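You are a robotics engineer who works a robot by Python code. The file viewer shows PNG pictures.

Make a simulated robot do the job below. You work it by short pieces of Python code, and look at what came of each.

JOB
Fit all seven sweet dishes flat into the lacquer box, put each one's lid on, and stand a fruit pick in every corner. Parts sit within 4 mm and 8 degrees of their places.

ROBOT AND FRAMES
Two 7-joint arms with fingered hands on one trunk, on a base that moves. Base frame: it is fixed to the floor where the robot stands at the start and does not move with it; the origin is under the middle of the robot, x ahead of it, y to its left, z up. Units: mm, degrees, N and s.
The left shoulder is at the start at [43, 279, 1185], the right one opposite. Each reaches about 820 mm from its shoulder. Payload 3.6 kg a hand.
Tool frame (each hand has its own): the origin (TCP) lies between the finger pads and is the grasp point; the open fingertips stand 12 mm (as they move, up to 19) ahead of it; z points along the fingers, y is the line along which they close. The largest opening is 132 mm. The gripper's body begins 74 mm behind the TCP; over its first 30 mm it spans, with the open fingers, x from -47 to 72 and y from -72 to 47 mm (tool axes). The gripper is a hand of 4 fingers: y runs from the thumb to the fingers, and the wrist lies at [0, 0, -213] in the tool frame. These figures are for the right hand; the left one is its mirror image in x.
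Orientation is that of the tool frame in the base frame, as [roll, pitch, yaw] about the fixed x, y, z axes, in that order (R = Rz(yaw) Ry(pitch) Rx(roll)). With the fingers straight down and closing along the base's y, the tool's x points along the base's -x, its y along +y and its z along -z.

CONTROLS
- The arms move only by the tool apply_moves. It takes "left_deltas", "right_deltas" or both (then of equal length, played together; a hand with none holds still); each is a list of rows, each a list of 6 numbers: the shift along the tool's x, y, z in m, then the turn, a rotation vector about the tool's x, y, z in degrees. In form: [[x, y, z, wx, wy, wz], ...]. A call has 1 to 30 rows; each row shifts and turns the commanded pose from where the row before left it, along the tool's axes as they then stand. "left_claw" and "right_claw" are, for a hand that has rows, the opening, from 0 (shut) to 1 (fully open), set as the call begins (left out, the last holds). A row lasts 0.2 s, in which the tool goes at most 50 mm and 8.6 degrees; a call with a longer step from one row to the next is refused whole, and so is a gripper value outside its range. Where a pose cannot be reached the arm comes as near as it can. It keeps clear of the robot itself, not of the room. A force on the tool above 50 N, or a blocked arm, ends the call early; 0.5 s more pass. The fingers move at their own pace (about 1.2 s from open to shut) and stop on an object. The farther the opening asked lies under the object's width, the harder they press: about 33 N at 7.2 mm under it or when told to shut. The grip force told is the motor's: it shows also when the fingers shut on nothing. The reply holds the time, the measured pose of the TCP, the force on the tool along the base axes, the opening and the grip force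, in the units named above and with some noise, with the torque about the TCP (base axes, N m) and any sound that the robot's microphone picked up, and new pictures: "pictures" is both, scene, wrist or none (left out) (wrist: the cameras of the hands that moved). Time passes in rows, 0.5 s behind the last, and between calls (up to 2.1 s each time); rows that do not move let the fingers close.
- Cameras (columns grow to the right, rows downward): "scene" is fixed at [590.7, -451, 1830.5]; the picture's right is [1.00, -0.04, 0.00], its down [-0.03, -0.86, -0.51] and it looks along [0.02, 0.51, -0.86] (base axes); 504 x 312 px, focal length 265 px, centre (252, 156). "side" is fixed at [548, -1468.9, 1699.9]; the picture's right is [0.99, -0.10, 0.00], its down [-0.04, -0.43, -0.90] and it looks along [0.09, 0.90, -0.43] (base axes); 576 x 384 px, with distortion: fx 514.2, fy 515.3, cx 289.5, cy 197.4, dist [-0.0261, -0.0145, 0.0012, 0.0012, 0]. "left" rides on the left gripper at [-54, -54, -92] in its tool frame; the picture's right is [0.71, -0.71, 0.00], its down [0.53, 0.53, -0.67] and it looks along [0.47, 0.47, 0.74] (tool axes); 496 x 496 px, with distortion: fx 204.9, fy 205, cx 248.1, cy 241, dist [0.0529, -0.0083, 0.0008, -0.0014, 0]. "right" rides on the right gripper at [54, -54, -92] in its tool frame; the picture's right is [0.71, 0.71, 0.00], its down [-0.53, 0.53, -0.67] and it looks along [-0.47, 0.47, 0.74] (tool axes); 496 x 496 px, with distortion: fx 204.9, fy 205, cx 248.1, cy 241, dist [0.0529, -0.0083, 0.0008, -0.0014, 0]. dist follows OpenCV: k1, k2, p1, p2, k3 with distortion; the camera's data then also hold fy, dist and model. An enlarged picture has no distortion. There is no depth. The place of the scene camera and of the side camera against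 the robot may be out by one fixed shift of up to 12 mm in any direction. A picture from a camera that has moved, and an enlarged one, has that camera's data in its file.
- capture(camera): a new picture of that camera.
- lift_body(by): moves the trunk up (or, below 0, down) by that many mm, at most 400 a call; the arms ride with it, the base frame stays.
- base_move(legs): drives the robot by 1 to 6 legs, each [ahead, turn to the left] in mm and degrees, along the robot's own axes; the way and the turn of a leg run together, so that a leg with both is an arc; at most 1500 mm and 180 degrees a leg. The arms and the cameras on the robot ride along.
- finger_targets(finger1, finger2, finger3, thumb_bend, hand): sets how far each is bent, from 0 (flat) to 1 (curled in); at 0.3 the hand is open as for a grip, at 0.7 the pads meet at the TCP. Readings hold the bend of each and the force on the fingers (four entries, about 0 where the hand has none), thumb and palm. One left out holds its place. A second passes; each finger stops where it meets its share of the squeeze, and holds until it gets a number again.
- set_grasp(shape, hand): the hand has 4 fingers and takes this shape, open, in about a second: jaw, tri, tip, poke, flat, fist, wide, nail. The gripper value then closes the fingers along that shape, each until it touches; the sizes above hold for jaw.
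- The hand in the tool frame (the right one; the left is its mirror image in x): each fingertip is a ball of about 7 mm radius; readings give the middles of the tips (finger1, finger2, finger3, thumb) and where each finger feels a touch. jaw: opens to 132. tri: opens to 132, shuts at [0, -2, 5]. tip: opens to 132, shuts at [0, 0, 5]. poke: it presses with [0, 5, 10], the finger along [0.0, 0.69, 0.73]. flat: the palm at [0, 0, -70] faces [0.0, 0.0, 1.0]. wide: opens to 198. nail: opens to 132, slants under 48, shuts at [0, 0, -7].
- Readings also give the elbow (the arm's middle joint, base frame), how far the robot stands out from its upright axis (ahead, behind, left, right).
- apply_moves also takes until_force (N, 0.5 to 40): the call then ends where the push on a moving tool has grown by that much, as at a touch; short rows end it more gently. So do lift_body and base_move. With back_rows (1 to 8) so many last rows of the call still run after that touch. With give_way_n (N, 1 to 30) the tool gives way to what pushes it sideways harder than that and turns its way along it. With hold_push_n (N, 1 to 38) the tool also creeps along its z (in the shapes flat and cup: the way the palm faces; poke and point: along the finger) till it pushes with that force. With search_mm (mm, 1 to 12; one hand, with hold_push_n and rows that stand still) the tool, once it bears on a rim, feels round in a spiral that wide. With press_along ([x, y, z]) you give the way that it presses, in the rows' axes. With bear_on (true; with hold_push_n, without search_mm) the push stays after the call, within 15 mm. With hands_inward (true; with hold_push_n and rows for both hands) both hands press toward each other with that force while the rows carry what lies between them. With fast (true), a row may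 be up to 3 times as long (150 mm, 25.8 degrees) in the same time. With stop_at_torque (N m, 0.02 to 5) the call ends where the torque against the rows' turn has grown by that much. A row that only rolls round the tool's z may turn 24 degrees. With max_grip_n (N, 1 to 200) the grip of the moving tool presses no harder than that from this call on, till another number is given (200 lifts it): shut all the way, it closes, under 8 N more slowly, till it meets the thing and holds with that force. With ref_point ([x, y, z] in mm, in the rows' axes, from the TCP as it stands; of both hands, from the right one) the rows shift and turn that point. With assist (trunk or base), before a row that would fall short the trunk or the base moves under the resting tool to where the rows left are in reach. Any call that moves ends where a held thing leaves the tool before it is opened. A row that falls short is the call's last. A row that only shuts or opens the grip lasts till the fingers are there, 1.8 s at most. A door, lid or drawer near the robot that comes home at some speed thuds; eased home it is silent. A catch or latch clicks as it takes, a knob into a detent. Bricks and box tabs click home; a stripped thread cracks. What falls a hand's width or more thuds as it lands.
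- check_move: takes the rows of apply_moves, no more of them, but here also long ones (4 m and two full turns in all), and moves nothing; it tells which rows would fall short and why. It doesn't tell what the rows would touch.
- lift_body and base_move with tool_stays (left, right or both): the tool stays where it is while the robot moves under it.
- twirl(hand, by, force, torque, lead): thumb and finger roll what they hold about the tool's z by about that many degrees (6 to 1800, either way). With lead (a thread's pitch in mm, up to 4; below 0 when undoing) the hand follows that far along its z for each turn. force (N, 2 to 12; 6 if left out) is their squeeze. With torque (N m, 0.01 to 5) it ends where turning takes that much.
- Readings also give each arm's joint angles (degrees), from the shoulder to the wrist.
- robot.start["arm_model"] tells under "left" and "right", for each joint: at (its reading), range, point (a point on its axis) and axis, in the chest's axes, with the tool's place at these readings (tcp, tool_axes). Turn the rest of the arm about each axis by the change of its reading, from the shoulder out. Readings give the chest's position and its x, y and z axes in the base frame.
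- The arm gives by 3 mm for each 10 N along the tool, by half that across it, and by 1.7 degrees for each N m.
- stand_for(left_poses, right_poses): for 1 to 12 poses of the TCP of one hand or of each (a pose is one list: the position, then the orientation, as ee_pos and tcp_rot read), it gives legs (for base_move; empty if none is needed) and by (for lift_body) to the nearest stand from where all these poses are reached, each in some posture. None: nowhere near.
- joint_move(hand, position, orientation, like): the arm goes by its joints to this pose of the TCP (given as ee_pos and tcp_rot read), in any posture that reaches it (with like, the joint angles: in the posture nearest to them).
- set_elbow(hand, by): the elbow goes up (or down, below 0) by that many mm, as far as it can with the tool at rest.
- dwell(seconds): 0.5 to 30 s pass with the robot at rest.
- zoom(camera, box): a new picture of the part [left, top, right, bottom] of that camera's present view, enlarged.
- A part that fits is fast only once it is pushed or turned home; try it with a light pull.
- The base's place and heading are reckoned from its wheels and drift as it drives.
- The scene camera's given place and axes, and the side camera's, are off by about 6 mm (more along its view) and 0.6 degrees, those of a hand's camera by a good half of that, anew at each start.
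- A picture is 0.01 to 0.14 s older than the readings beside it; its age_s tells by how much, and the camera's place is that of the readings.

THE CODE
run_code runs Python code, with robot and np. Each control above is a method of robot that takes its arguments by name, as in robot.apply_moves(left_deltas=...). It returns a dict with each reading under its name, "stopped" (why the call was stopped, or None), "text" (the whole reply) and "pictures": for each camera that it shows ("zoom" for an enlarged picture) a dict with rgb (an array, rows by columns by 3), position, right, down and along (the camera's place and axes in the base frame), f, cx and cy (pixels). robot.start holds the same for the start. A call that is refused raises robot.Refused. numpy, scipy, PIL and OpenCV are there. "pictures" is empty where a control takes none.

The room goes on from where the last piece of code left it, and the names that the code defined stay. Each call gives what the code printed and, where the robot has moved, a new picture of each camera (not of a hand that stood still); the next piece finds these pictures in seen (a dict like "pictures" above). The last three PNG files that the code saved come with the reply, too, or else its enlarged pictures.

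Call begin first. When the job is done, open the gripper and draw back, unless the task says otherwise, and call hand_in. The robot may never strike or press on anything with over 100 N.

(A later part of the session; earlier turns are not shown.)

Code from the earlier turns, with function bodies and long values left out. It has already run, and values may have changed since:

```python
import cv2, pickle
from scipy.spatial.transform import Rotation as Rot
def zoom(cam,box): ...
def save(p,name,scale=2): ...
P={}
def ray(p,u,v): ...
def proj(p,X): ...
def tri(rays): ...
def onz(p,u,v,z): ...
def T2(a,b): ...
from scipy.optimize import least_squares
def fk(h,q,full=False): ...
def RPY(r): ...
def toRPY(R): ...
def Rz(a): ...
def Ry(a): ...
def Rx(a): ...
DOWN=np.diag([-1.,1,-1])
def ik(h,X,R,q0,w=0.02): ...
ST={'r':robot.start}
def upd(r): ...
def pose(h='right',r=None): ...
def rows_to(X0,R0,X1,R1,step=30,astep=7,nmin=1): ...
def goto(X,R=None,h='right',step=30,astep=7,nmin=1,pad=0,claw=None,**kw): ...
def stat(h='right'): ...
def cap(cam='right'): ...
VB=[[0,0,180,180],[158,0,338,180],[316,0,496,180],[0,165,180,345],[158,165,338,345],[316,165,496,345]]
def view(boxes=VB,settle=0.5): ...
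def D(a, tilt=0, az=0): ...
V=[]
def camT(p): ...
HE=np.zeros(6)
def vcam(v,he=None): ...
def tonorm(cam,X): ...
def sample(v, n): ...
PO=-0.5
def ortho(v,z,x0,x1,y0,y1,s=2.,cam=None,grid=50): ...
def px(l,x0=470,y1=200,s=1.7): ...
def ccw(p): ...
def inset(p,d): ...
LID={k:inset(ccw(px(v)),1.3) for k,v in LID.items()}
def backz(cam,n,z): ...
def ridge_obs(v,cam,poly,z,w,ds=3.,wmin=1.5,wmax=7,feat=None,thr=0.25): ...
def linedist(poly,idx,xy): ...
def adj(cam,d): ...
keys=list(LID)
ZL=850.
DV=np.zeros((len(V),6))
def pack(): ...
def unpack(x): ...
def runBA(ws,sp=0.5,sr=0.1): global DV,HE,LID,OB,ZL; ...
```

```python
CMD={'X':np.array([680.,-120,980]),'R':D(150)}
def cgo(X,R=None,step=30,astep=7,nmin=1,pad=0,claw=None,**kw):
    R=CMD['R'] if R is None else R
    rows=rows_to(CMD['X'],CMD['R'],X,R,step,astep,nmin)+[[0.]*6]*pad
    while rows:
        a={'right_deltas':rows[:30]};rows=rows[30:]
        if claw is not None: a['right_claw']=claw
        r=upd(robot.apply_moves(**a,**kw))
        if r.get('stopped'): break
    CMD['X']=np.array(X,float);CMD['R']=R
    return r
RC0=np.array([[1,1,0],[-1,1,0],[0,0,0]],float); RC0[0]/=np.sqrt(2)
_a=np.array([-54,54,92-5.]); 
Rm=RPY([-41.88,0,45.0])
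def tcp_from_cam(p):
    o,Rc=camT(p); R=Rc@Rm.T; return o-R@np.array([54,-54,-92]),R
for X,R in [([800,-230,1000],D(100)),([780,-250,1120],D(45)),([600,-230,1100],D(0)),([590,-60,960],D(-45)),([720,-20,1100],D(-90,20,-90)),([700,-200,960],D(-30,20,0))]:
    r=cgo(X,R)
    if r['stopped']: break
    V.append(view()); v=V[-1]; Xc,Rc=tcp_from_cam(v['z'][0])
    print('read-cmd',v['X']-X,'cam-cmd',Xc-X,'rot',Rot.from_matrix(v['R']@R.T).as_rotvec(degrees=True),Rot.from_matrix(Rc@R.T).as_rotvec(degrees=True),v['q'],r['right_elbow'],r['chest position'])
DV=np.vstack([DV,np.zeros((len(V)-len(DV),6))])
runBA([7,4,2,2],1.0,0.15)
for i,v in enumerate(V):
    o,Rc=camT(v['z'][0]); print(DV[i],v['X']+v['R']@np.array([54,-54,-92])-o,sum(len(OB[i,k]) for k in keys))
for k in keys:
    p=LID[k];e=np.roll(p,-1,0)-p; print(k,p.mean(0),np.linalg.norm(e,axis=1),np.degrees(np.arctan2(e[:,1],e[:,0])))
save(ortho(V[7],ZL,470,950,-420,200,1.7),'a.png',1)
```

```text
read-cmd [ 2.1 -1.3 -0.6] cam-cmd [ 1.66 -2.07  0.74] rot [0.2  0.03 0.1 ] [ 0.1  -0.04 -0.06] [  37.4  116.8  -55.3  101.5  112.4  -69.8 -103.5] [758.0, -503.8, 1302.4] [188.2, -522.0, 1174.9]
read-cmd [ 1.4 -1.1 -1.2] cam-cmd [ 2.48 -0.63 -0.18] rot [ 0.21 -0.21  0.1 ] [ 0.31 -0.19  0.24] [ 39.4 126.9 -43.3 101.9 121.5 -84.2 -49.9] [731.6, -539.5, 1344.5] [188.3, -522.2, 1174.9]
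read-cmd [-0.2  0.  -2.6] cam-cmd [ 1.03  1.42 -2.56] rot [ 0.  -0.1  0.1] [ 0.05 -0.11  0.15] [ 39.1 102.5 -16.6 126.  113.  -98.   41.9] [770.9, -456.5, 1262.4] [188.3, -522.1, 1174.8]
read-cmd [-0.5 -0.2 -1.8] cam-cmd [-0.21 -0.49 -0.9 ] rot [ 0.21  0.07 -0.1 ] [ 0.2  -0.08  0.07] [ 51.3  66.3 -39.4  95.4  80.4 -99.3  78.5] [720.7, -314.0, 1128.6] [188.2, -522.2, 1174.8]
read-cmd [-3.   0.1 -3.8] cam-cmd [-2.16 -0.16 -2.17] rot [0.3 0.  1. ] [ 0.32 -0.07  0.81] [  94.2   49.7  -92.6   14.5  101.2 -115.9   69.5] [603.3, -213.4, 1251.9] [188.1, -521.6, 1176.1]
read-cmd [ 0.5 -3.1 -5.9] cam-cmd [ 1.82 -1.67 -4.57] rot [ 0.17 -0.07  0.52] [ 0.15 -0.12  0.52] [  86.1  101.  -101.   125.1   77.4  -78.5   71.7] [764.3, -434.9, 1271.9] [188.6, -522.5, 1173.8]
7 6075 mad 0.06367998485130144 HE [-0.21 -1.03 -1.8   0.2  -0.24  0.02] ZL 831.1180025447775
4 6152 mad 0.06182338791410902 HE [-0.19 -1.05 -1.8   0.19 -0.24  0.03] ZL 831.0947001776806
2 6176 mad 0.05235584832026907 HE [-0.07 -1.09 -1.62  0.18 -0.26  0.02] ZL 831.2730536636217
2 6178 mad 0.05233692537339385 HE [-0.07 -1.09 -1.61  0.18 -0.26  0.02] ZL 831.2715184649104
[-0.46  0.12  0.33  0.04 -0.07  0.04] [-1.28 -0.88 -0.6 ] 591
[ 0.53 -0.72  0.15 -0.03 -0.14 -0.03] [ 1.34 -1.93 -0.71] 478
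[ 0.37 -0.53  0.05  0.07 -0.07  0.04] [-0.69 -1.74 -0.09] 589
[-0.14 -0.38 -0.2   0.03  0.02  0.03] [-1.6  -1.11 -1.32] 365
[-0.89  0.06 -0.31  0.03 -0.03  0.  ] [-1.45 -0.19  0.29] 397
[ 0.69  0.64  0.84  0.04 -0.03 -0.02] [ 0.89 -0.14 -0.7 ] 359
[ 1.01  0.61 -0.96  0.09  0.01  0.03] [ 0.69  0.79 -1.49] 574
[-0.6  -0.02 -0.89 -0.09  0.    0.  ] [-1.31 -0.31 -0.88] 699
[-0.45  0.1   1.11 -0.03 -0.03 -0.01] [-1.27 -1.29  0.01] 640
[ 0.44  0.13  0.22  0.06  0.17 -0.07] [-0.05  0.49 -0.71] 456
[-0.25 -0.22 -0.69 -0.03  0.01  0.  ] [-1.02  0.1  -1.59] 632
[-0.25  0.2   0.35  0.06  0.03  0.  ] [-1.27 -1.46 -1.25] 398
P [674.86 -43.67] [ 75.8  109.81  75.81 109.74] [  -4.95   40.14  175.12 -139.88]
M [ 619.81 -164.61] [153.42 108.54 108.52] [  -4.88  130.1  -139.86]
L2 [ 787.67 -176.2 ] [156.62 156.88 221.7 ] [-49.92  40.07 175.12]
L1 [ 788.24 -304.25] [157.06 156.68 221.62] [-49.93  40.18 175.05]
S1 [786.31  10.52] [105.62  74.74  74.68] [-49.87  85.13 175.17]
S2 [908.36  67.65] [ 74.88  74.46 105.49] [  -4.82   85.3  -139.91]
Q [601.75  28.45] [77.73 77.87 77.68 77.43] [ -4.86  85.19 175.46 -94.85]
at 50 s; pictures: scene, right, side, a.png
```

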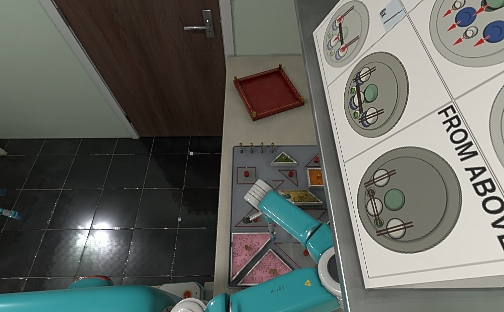

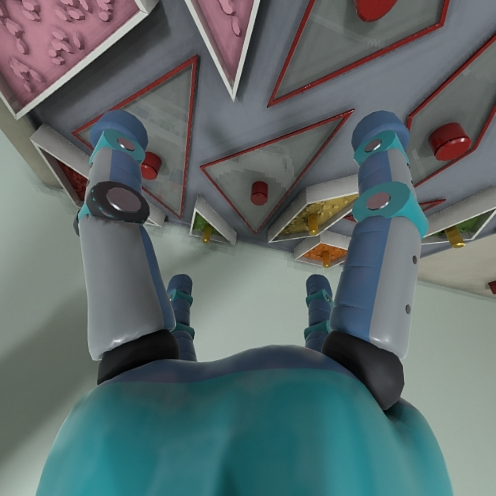

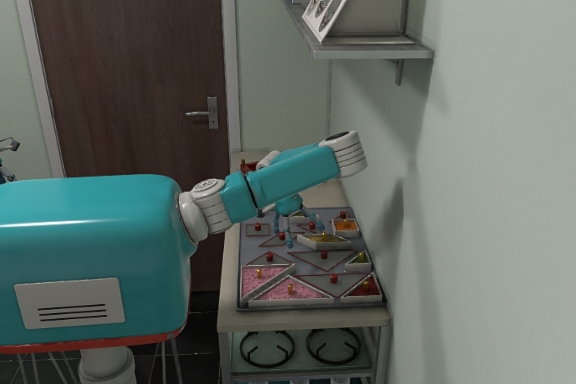

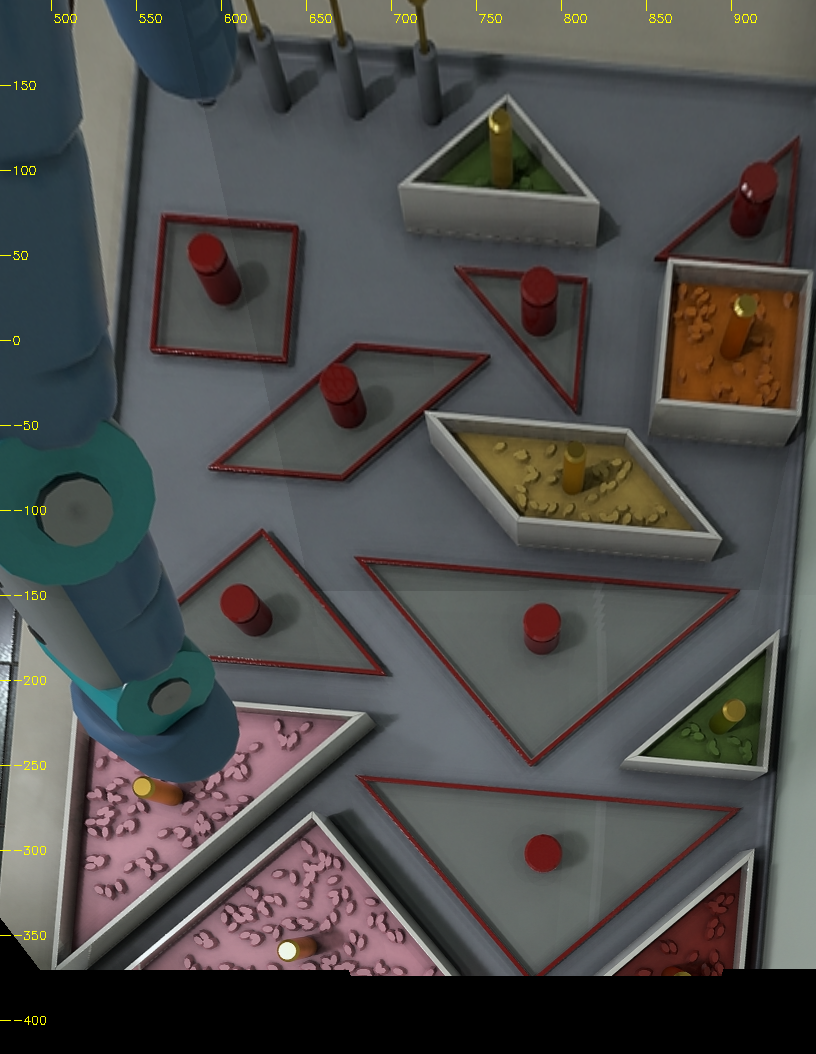

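```python
def replane(cam,xy,z0,z1):
    return backz(cam,tonorm(cam,np.c_[xy,np.full(len(xy),z0)]),z1)[:,:2]
CAMS=[adj(vcam(v),DV[i]) for i,v in enumerate(V)]
ZR=853.
DISH={}
for k,l in {'S1':[(399,185),(599,202),(508,95)],'Q':[(668,258),(813,271),(801,415),(655,402)],'P':[(425,411),(519,516),(721,538),(630,429)],'S2':[(621,765),(767,776),(780,630)]}.items():
    DISH[k]=ccw(replane(vcam(V[7]),px(l),831.3,ZR))
for k,l in {'L1':[(104,706),(378,729),(80,980)],'L2':[(327,818),(118,999),(510,1031)],'M':[(748,859),(731,1049),(538,1032)]}.items():
    DISH[k]=ccw(replane(vcam(V[2],np.zeros(6)),px(l),850,ZR))
from scipy.ndimage import gaussian_filter1d
def edge_obs(v,cam,poly,z,w,sign,feat,edges=None,ds=3.,thr=12,margin=8,test=None):
    # sign +1: feature rises going outward
    obs=[];t=np.arange(-w-1.5,w+1.51,0.1)
    for i in (range(len(poly)) if edges is None else edges):
        a=poly[i];b=poly[(i+1)%len(poly)];L=np.linalg.norm(b-a);e=(b-a)/L;nn=np.array([e[1],-e[0]])
        s=np.arange(margin,L-margin,ds)
        if not len(s): continue
        G=a+(s[:,None,None,None]+np.array([-.6,0,.6])[None,None,:,None])*e+t[None,:,None,None]*nn; G=np.concatenate([G,np.full(G.shape[:3]+(1,),z)],-1)
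        im,ok=sample(v,tonorm(cam,G)); im=im.mean(2); ok=ok.all(2)
        g=sign*gaussian_filter1d(feat(im),2,axis=1,order=1)*10
        for j in range(len(s)):
            if not ok[j].all(): continue
            k=np.argmax(np.where(np.abs(t)<=w,g[j],-1e9))
            if g[j,k]<thr or abs(t[k])>w-0.15: continue
            if test is not None and not test(im[j,k-10],im[j,k+10]): continue
            d=g[j,k-1]-2*g[j,k]+g[j,k+1]; tt=t[k]+(0.05*(g[j,k-1]-g[j,k+1])/d if d<0 else 0)
            obs.append((i,*tonorm(cam,np.r_[a+s[j]*e+nn*tt,z]),g[j,k]))
    return np.array(obs).reshape(-1,4)
white=lambda im: im.min(-1)
def iswhite(c): return c.min()>115 and (c.max()-c.min())<0.16*c.max()
TH=2.5
def dish_obs(v,cam,poly,z,w,wi=None):
    n=len(poly); side=linedist(poly,np.arange(n),np.tile(cam[0][:2],(n,1)))  # >0 camera outside
    oo=edge_obs(v,cam,poly,z,w,-1,white,[i for i in range(n) if side[i]<-1],test=lambda a,b:iswhite(a))
    oi=edge_obs(v,cam,inset(poly,TH),z,wi or w,+1,white,[i for i in range(n) if side[i]>-TH+1],test=lambda a,b:iswhite(b))
    return oo,oi
for w in [5,3,1.5,1,1]:
    OD={(i,k):dish_obs(v,CAMS[i],DISH[k],ZR,w) for i,v in enumerate(V) for k in keys}
    x0=np.r_[ZR,TH,np.concatenate([DISH[k].ravel() for k in keys])]
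    def up(x):
        i=2;L={}
        for k in keys: n=DISH[k].size;L[k]=x[i:i+n].reshape(-1,2);i+=n
        return x[0],x[1],L
    def res(x):
        z,th,L=up(x);out=[]
        for (i,k),oo in OD.items():
            for o,off in zip(oo,(0,th)):
                if len(o): out.append(linedist(L[k],o[:,0].astype(int),backz(CAMS[i],o[:,1:3],z))+off)
        return np.r_[np.concatenate(out),(x-x0)*0.02]
    s=least_squares(res,x0,loss='cauchy',f_scale=w/6); ZR,TH,DISH=up(s.x); print(w,len(s.fun),np.median(np.abs(s.fun)),ZR,TH)
def desc(Dd):
  for k in Dd:
    p=Dd[k];e=np.roll(p,-1,0)-p; print(k,p.mean(0),np.linalg.norm(e,axis=1),np.degrees(np.arctan2(e[:,1],e[:,0])))
desc(DISH)
for k in keys: print(k,[sum(int((o[:,0]==e).sum()) for i in range(len(V)) for o in OD[i,k]) for e in range(len(DISH[k]))])
def drawpoly(im,poly,x0,y1,s,col=(0,255,0)):
    p=np.c_[(poly[:,0]-x0)*s,(y1-poly[:,1])*s]; cv2.polylines(im,[np.round(p*16).astype(np.int32)],True,col,1,cv2.LINE_AA,4)
im=ortho(V[8],ZR,480,950,-430,170,1.8,CAMS[8])
for k in keys: drawpoly(im,DISH[k],480,170,1.8)
save(im,'a.png',1)
```

```text
5 4559 0.0756086363684787 851.5838698736891 3.027997716756864
3 4621 0.07317182435263092 851.5961091251803 3.0134926971099474
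1.5 4623 0.06882434073081711 851.6196905517082 2.9932675634871013
1 4574 0.06610034989730718 851.6314733835527 2.981968266678666
1 4574 0.06615159560685968 851.6328298690588 2.9815745239048037
P [804.91 -94.05] [ 80.37 114.5   80.32 114.54] [-49.89  -4.88 130.11 175.11]
M [ 861.33 -373.49] [113.89 114.14 161.15] [  -4.97   85.09 -139.87]
L2 [ 653.87 -356.15] [162.06 229.26 162.29] [-139.84   -4.9   130.11]
L1 [ 577.73 -270.26] [229.32 162.04 162.2 ] [ 40.12 175.11 -94.91]
S1 [765.23  79.87] [113.15  80.05  80.02] [  -4.88  130.11 -139.85]
S2 [ 888.54 -230.02] [ 79.97  80.08 113.15] [  -4.96   85.06 -139.91]
Q [894.49 -17.52] [80.9  80.97 80.89 80.93] [ -4.95  84.97 175.08 -95.04]
P [227, 289, 143, 328]
M [135, 88, 206]
L2 [150, 222, 356]
L1 [382, 370, 246]
S1 [202, 134, 138]
S2 [138, 108, 200]
Q [112, 94, 135, 123]
at 50 s; pictures: a.png
```

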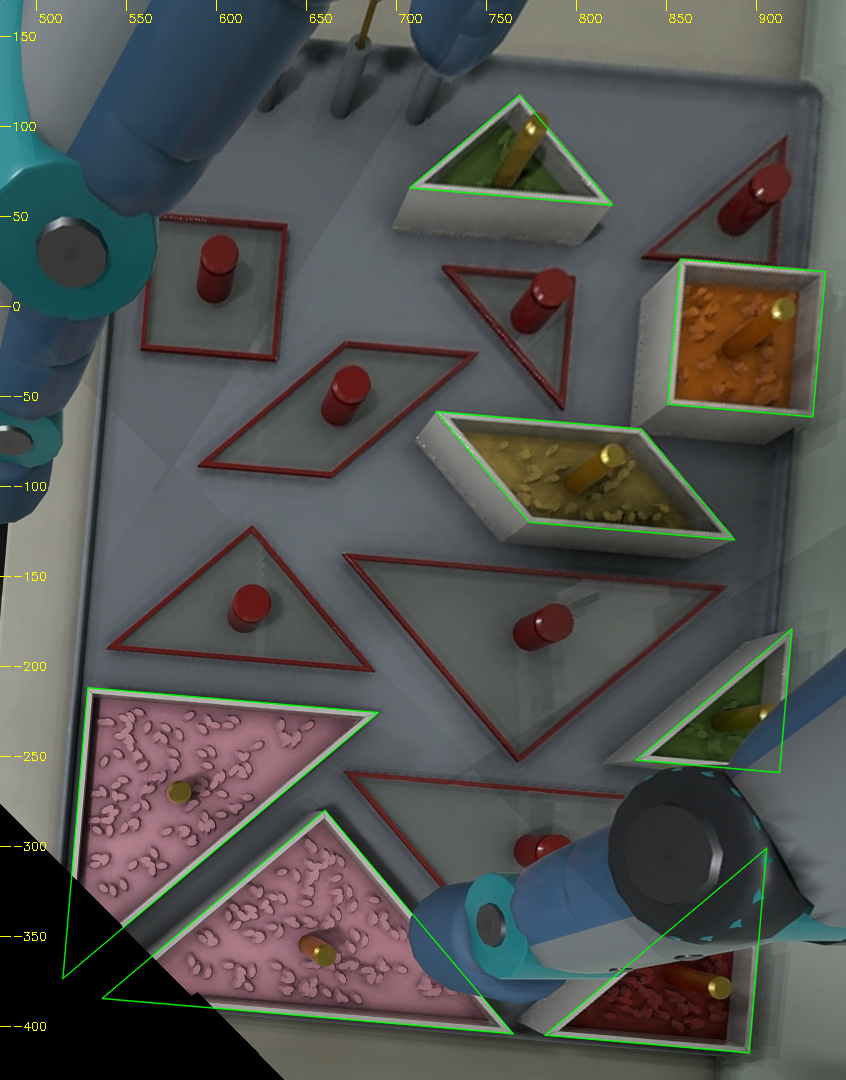

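```python
def crop3(v,cam,C,half=25,s=6.):
    # picture plane facing the camera through C, world z kept upright
    C=np.array(C,float);d=C-cam[0];d/=np.linalg.norm(d);rt=np.cross(d,[0,0,1.]);rt/=np.linalg.norm(rt);dn=np.cross(d,rt)
    t=np.arange(-half,half,1/s);U,W=np.meshgrid(t,t)
    im,ok=sample(v,tonorm(cam,C+U[...,None]*rt+W[...,None]*dn))
    def pr(X):
        X=np.atleast_2d(X)-cam[0]; X=X*(((C-cam[0])@d)/(X@d))[:,None]+cam[0]-C
        return np.c_[(X@rt+half)*s,(X@dn+half)*s]
    return np.ascontiguousarray(np.clip(im*1.3,0,255).astype(np.uint8)),pr
def circ(c,r,n=40):
    a=np.linspace(0,2*np.pi,n,endpoint=False);return np.c_[c[0]+r*np.cos(a),c[1]+r*np.sin(a),np.full(n,c[2])]
def dline(im,p,col=(0,255,0),closed=True): cv2.polylines(im,[np.round(p*16).astype(np.int32)],closed,col,1,cv2.LINE_AA,4)
def sheet(ims,nc):
    while len(ims)%nc: ims.append(np.zeros_like(ims[0]))
    return np.vstack([np.hstack(ims[i:i+nc]) for i in range(0,len(ims),nc)])
ims=[]
for k,vs in [('P',[1,7,9,11]),('L1',[4,8,5,10]),('S1',[0,3,7,9])]:
    c=DISH[k].mean(0)
    for i in vs:
        im,pr=crop3(V[i],CAMS[i],[*c,860],25,5.5); dline(im,pr(circ([*c,872],5.5))); ims.append(im)
save(sheet(ims,4),'a.png',1)
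ims=[]
for k,vs in [('L2',[0,1,9,11]),('S1',[0,3,7,9]),('P',[0,5,8,9])]:
    c=LID[k].mean(0)
    for i in vs:
        im,pr=crop3(V[i],CAMS[i],[*c,843],25,5.5); dline(im,pr(circ([*c,856],9.5)));dline(im,pr(circ([*c,832],9.5)),(0,255,255)); ims.append(im)
save(sheet(ims,4),'b.png',1)
```

```text
at 50 s; pictures: a.png, b.png
```

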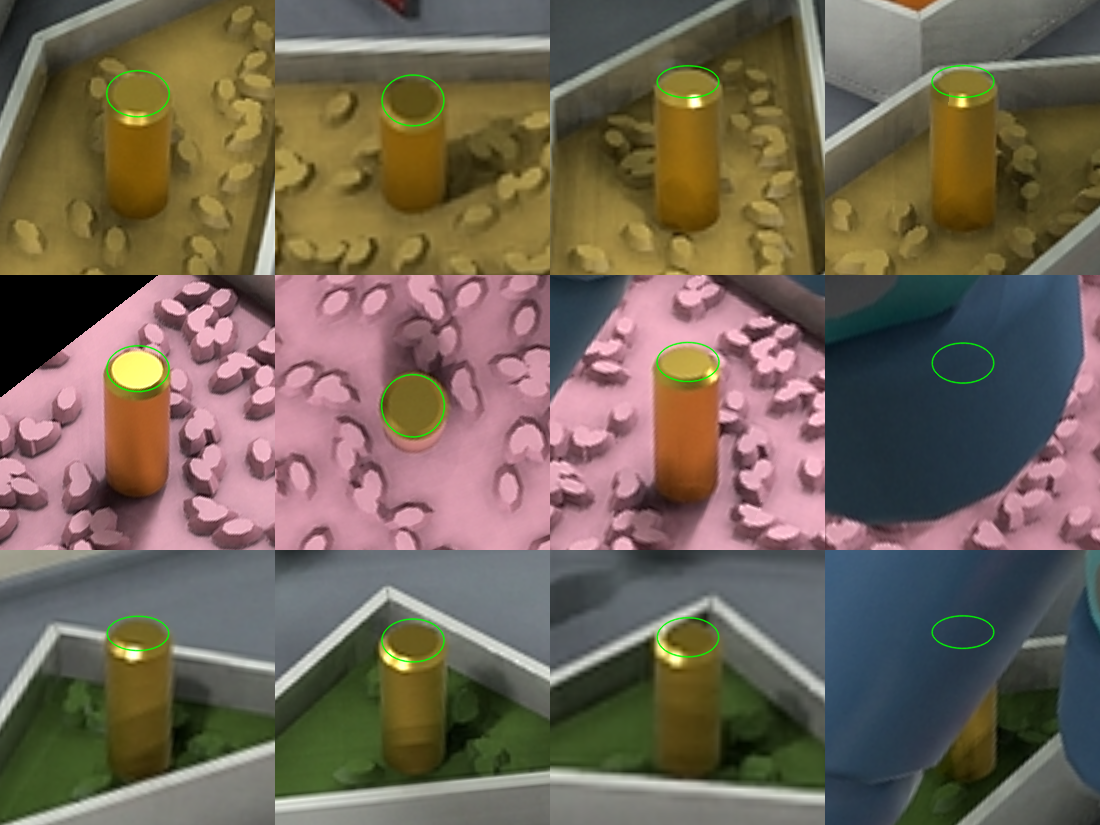

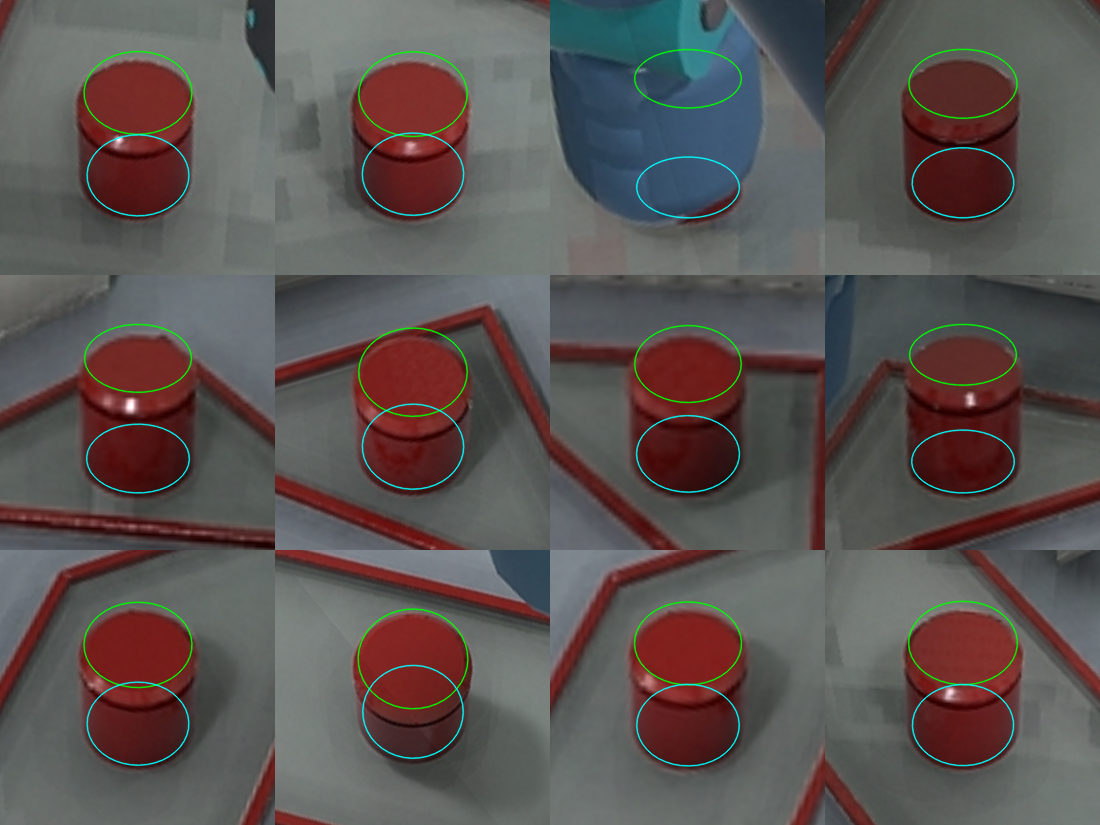

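```python
im=np.hstack([ortho(V[i],825,860,980,-480,220,1.5,CAMS[i],20) for i in (7,8,1,2,11,10)]); save(im,'a.png',1)
r=cgo([620,-200,1030],D(0)); r=cgo([620,-200,1030],D(0),claw=0.12,pad=6); print(r['text'])
c=proj(P['sd'],[620,-180,1110])[0]; print(c)
z=zoom('side',[c[0]-75,c[1]-60,c[0]+75,c[1]+60]); save(z,'b.png',1.6)
z=zoom('right',[148,130,348,330]); save(z,'c.png',1.6)
```

```text
time: 55.0
left_ee_pos: [-115.2, -183.6, 1121.4]
left_tcp_rot: [179.9, 0.0, -91.4]
left_contact_force: [0.0, 0.6, 0.4]
left_mean force: [-0.11, 0.08, -0.17]
left_ft_torque: [0.0, -0.02, -0.02]
left_grip_width: 131.8
left_grip_force: 0.1
left_shape: jaw
left_bend: [0.3, 0.3, 0.3, 0.3]
left_finger forces: [0.0, 0.0, 0.0, 0.0, 0.0, 0.1]
left_fingertips: [[-73.0, -0.7, 4.6], [0.5, 73.2, 4.6], [72.7, 0.3, 5.1], [0.1, -72.0, 4.6]]
left_joint angles: [63.6, 74.3, -26.1, 124.9, -70.0, 115.3, -21.3]
left_elbow: [-345.5, -295.4, 1201.5]
right_ee_pos: [621.7, -202.9, 1024.9]
right_tcp_rot: [179.5, -0.1, -179.4]
right_contact_force: [-0.4, 0.5, -0.2]
right_mean force: [0.08, 0.03, 0.06]
right_ft_torque: [-0.03, -0.01, 0.02]
right_grip_width: 15.3
right_grip_force: 0.1
right_shape: jaw
right_bend: [0.65, 0.65, 0.65, 0.65]
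right_finger forces: [0.0, 0.0, 0.0, 0.0, 0.0, 0.1]
right_fingertips: [[14.0, 0.3, 4.6], [-0.4, 15.2, 5.1], [-13.9, -0.2, 5.2], [0.4, -15.2, 5.1]]
right_joint angles: [93.1, 105.1, -92.3, 125.5, 103.3, -78.7, 34.7]
right_elbow: [760.9, -458.2, 1285.8]
right joints allow a turn about the tool's z of: [130.0, -200.0]
trunk travel left (down, up): [-451.0, 224.0]
robot x, y, heading: [189.4, -524.2, 88.5]
stands out: [416.0, 260.0, 612.0, 648.0]
chest position: [188.6, -522.8, 1173.8]
chest axes: [[0.0245, 0.9995, -0.0213], [-0.9997, 0.0245, 0.0], [0.0005, 0.0213, 0.9998]]
[267.14 186.99]
at 55 s; pictures: scene, right, side, a.png, b.png, c.png
```

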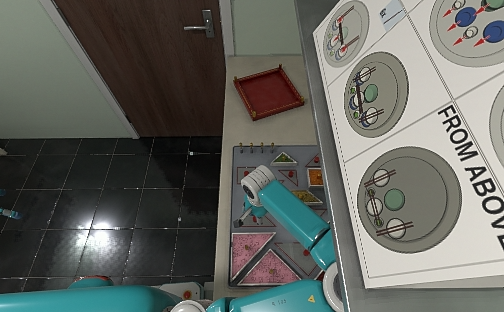

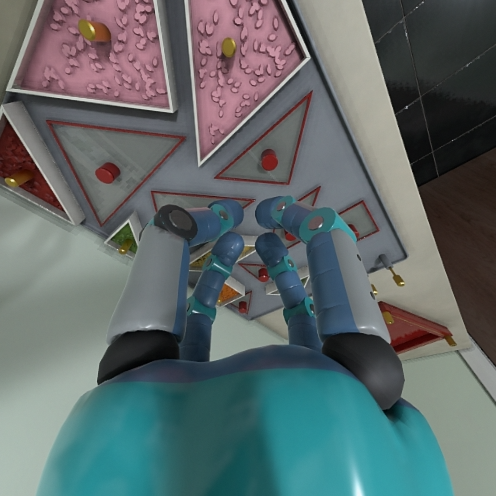

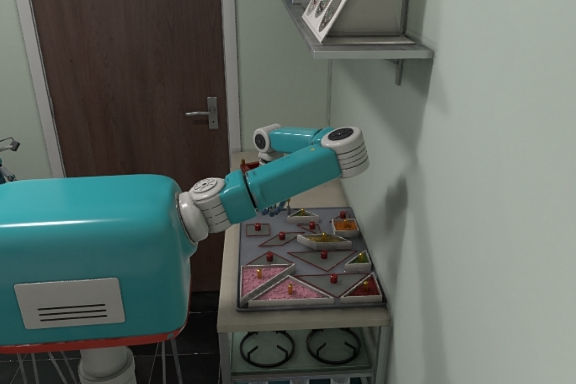

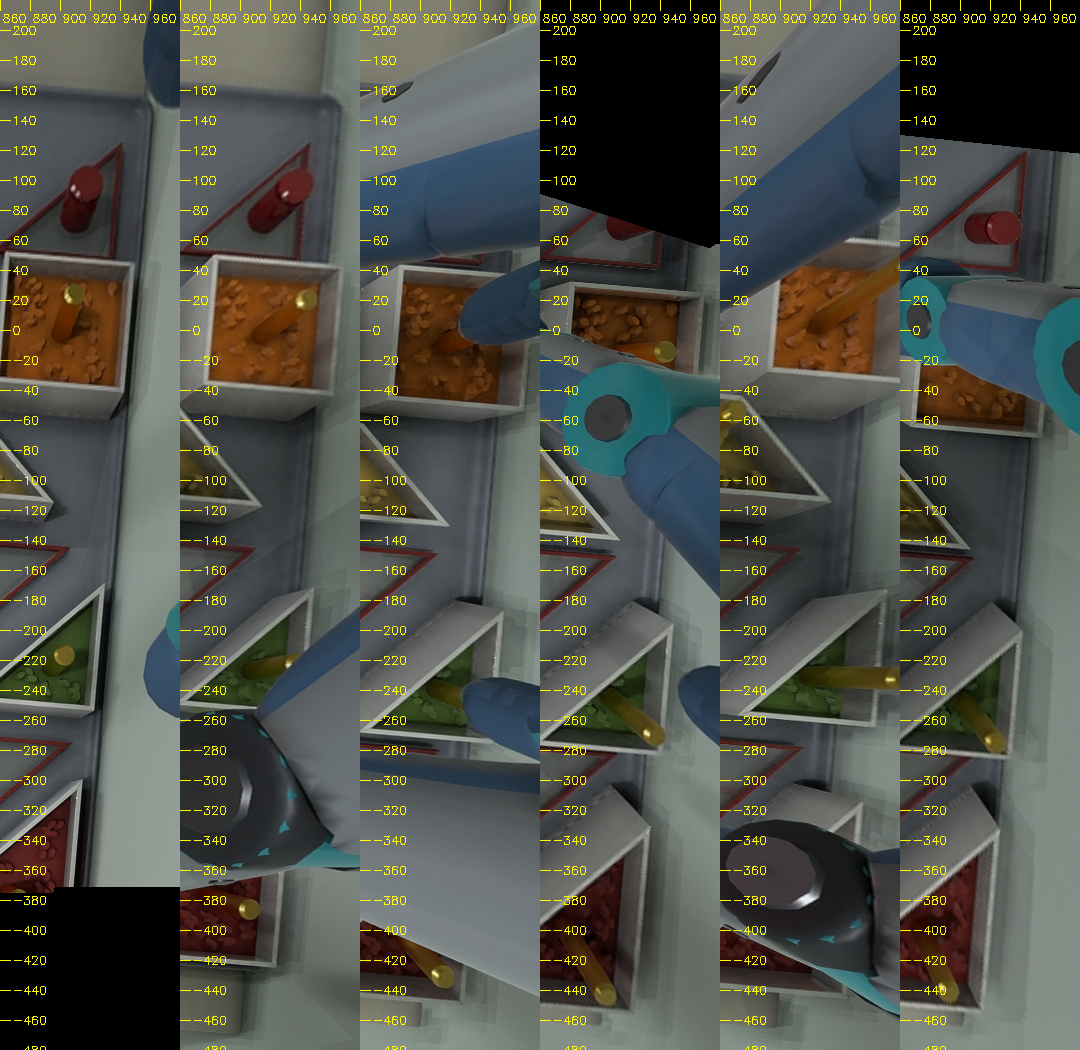

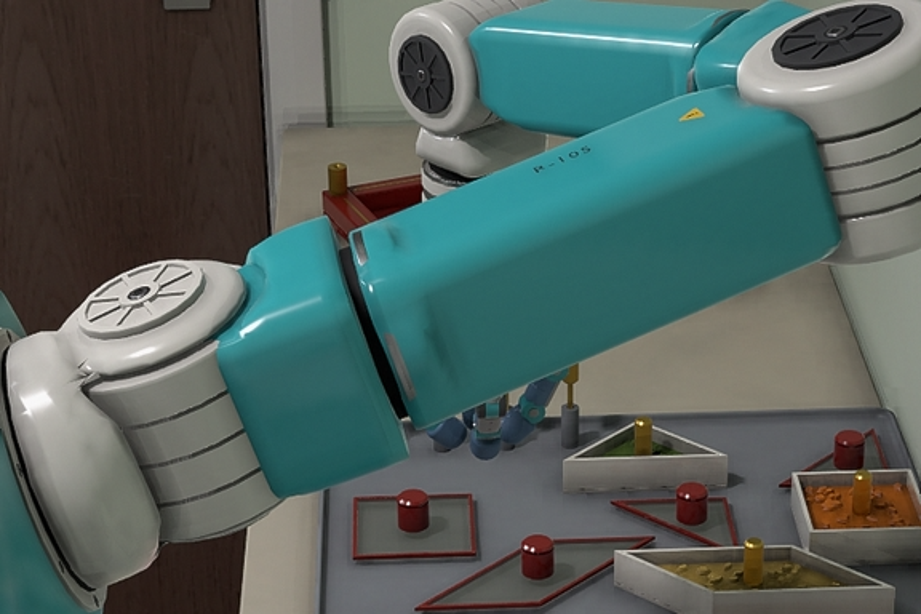

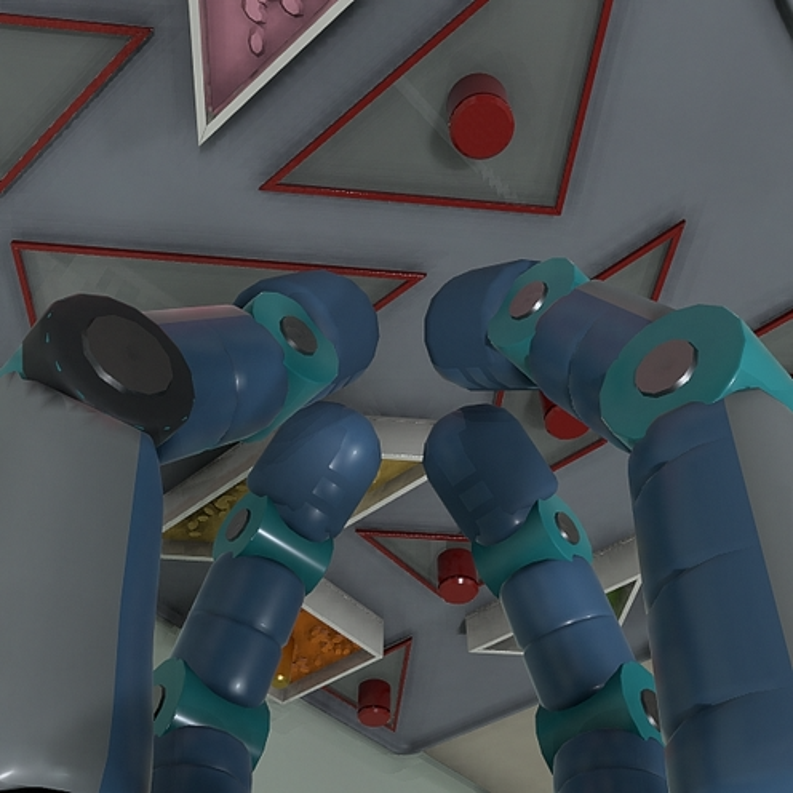

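```python
p=seen['right']; X,R=tcp_from_cam(p)
def toolray(u,v):
    o,d=ray(p,u,v); return R.T@(o-X),R.T@d
for nm,uv,ax,val in [('thumb knuckle',(177,219),0,8),('thumb dip',(222,214),0,7),('f1 knuckle',(315,222),1,-8),('f1 dip',(281,205),1,-7)]:
    o,d=toolray(*uv); print(nm,o+d*(val-o[ax])/d[ax])
for c in (0.5,0.3,0.2,0.12):
    r=cgo(CMD['X'],claw=c,pad=4); print(c,r['right_grip_width'],r['right_bend'],r['right_fingertips'])
# dish bottom edges -> tray floor
zs=[]
for i,v in enumerate(V):
    for k in keys:
        poly=DISH[k];n=len(poly);side=linedist(poly,np.arange(n),np.tile(CAMS[i][0][:2],(n,1)))
        for e in range(n):
            if side[e]>120:
                o=edge_obs(v,CAMS[i],poly,828,4,-1,white,[e],thr=10)
                if len(o)>8:
                    d0=linedist(poly,o[:,0].astype(int),backz(CAMS[i],o[:,1:3],828));d1=linedist(poly,o[:,0].astype(int),backz(CAMS[i],o[:,1:3],829))
                    zs.append(round(float(np.median(828-d0/(d1-d0))),1))
print(sorted(zs))
im=np.hstack([ortho(V[i],824,440,600,-480,220,1.5,CAMS[i],20) for i in (2,4,5,8)]+[ortho(V[8],824,860,980,-480,220,1.5,CAMS[8],20)]); save(im,'a.png',1)
```

```text
thumb knuckle [  8.   -41.97 -35.09]
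thumb dip [  7.   -24.15 -12.6 ]
f1 knuckle [ 40.37  -8.   -35.23]
f1 dip [28.61 -7.   -9.88]
0.5 65.7 [0.5, 0.5, 0.5, 0.5] [[39.7, -0.3, 6.3], [0.7, 40.0, 5.1], [-38.8, -0.4, 5.5], [-0.2, -40.1, 4.8]]
0.3 40.3 [0.58, 0.58, 0.58, 0.58] [[25.9, 0.0, 5.2], [-0.2, 26.5, 4.9], [-25.7, 0.3, 4.5], [0.0, -26.8, 5.1]]
0.2 26.7 [0.63, 0.62, 0.63, 0.62] [[19.5, 0.0, 4.6], [0.8, 20.0, 4.4], [-18.7, 0.0, 5.3], [0.8, -20.4, 5.2]]
0.12 16.1 [0.65, 0.65, 0.65, 0.65] [[14.0, -0.6, 4.1], [0.2, 15.1, 5.4], [-13.7, -0.1, 5.2], [0.1, -14.3, 4.9]]
[825.8, 825.9, 826.0, 826.0, 826.0, 826.0, 826.0, 826.1, 826.1, 826.1, 826.1, 826.1, 826.1, 826.1, 826.1, 826.1, 826.2, 826.2, 826.2, 826.2, 826.2, 826.3, 826.3, 826.3, 826.3, 826.3, 826.3, 826.3, 826.4, 826.4, 826.4, 826.4, 826.6, 826.6, 826.7, 826.8, 827.5, 827.7, 827.8, 828.1, 828.1, 828.2, 828.2, 828.2, 828.2, 828.2, 828.3, 828.4, 828.7, 828.8, 829.2, 830.2]
at 62 s; pictures: scene, side, a.png
```

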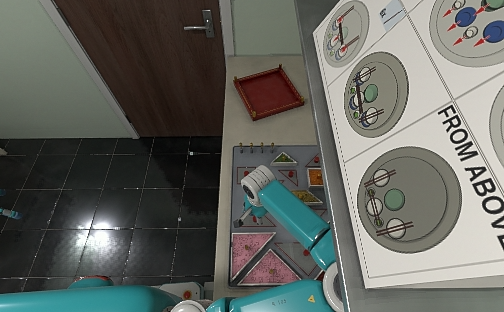

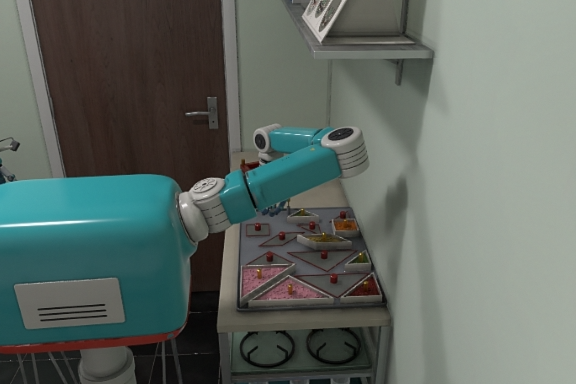

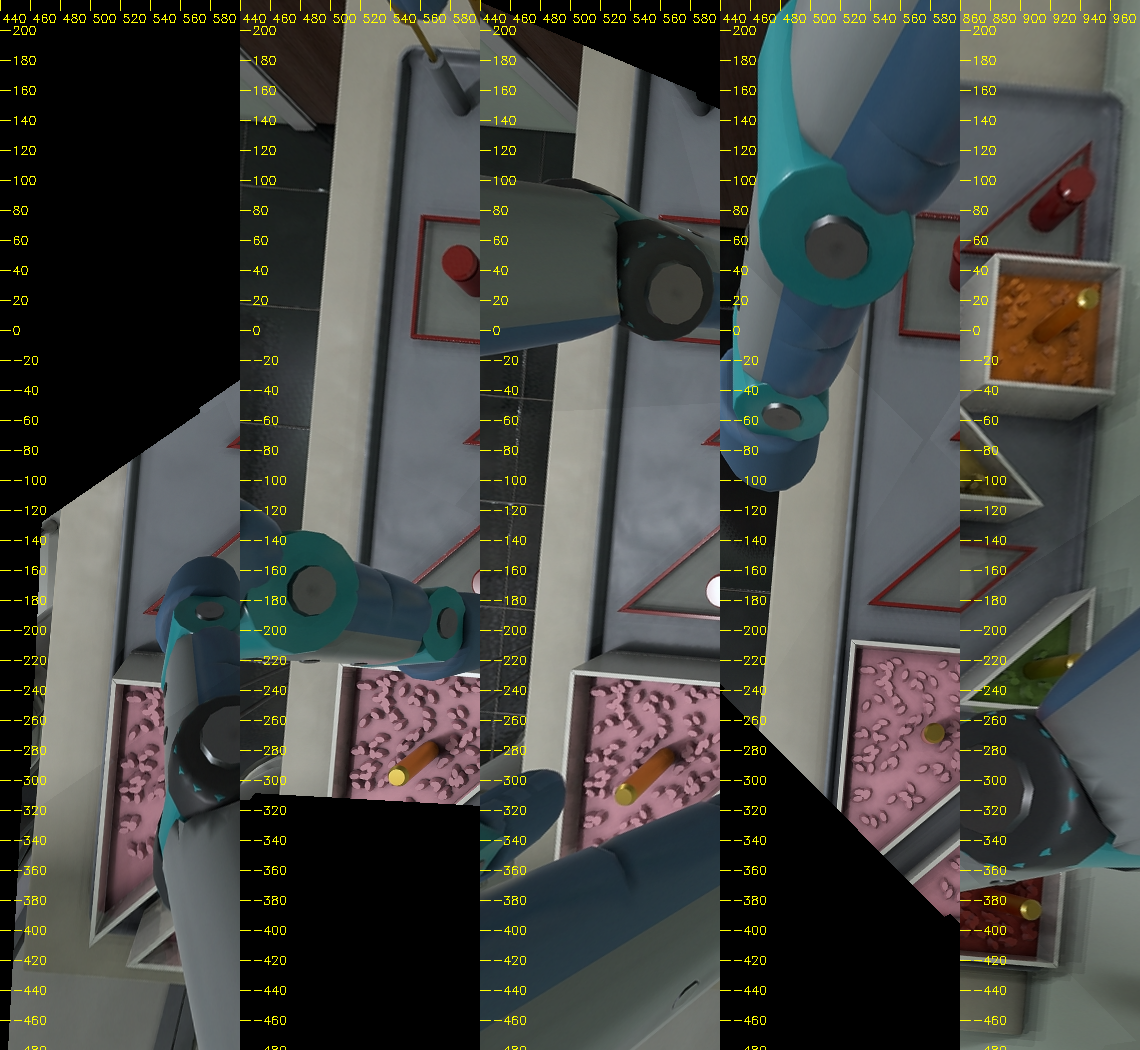

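```python
def drive(d):
    r=upd(robot.base_move(legs=[[float(d),0]])); sync(); return r
def sync():
    CMD['X'],CMD['R']=pose()
r=upd(robot.set_elbow(hand='right',by=-80)); stat(); print(r['right_elbow'])
sync(); cgo([640,-190,1030],D(0),claw=1.0)
r=drive(630); stat()
VX=[]
for X,R in [([690,420,1010],D(0)),([740,470,960],D(-45)),([750,520,1000],D(-110))]:
    r=cgo(X,R); stat(); print(r['right_elbow'])
    if r['stopped']: break
    VX.append(view())
save(ortho(VX[0],845,560,960,270,670,2.5),'a.png',1)
save(ortho(VX[2],845,560,960,270,670,2.5),'b.png',1)
```

```text
right pos [623.1, -202.8, 1023.9] rot [179.5, -0.1, -179.5] F [-0.8, -0.1, -0.6] T [-0.01, 0.02, 0.0] w 16.3 gf 0.1 q [25.6, 93.6, -13.5, 123.0, 99.1, -95.1, 37.9] base [189.4, -524.2, 88.5]
[776.8, -446.7, 1206.4]
right pos [668.8, 439.2, 1028.9] rot [-180.0, -0.1, 179.7] F [0.2, 0.6, -0.3] T [0.02, 0.0, -0.02] w 130.8 gf 0.2 q [28.0, 92.4, -14.9, 118.2, 98.6, -97.4, 34.2] base [210.3, 107.9, 87.7]
right pos [689.1, 420.3, 1010.5] rot [-179.9, -0.1, -179.8] F [-0.7, 0.5, 0.1] T [-0.01, 0.0, 0.02] w 130.8 gf 0.1 q [13.5, 100.5, -9.2, 119.1, 100.7, -87.2, 28.5] base [210.3, 107.4, 87.7]
[804.6, 153.4, 1233.6]
right pos [739.3, 470.1, 961.0] rot [180.0, -0.1, 134.9] F [0.1, -0.3, 0.2] T [-0.03, 0.01, -0.05] w 130.8 gf 0.0 q [23.1, 88.0, -20.2, 103.3, 89.5, -90.6, 63.6] base [210.3, 107.4, 87.7]
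[805.1, 186.5, 1170.4]
right pos [749.6, 520.5, 1000.9] rot [-179.9, 0.2, 69.7] F [0.1, 0.1, 0.2] T [-0.02, -0.02, 0.03] w 130.8 gf 0.0 q [38.8, 80.0, -23.9, 90.7, 85.4, -102.0, 124.4] base [210.3, 107.4, 87.6]
[786.4, 236.7, 1158.0]
at 76 s; pictures: scene, right, left, side, a.png, b.png
```

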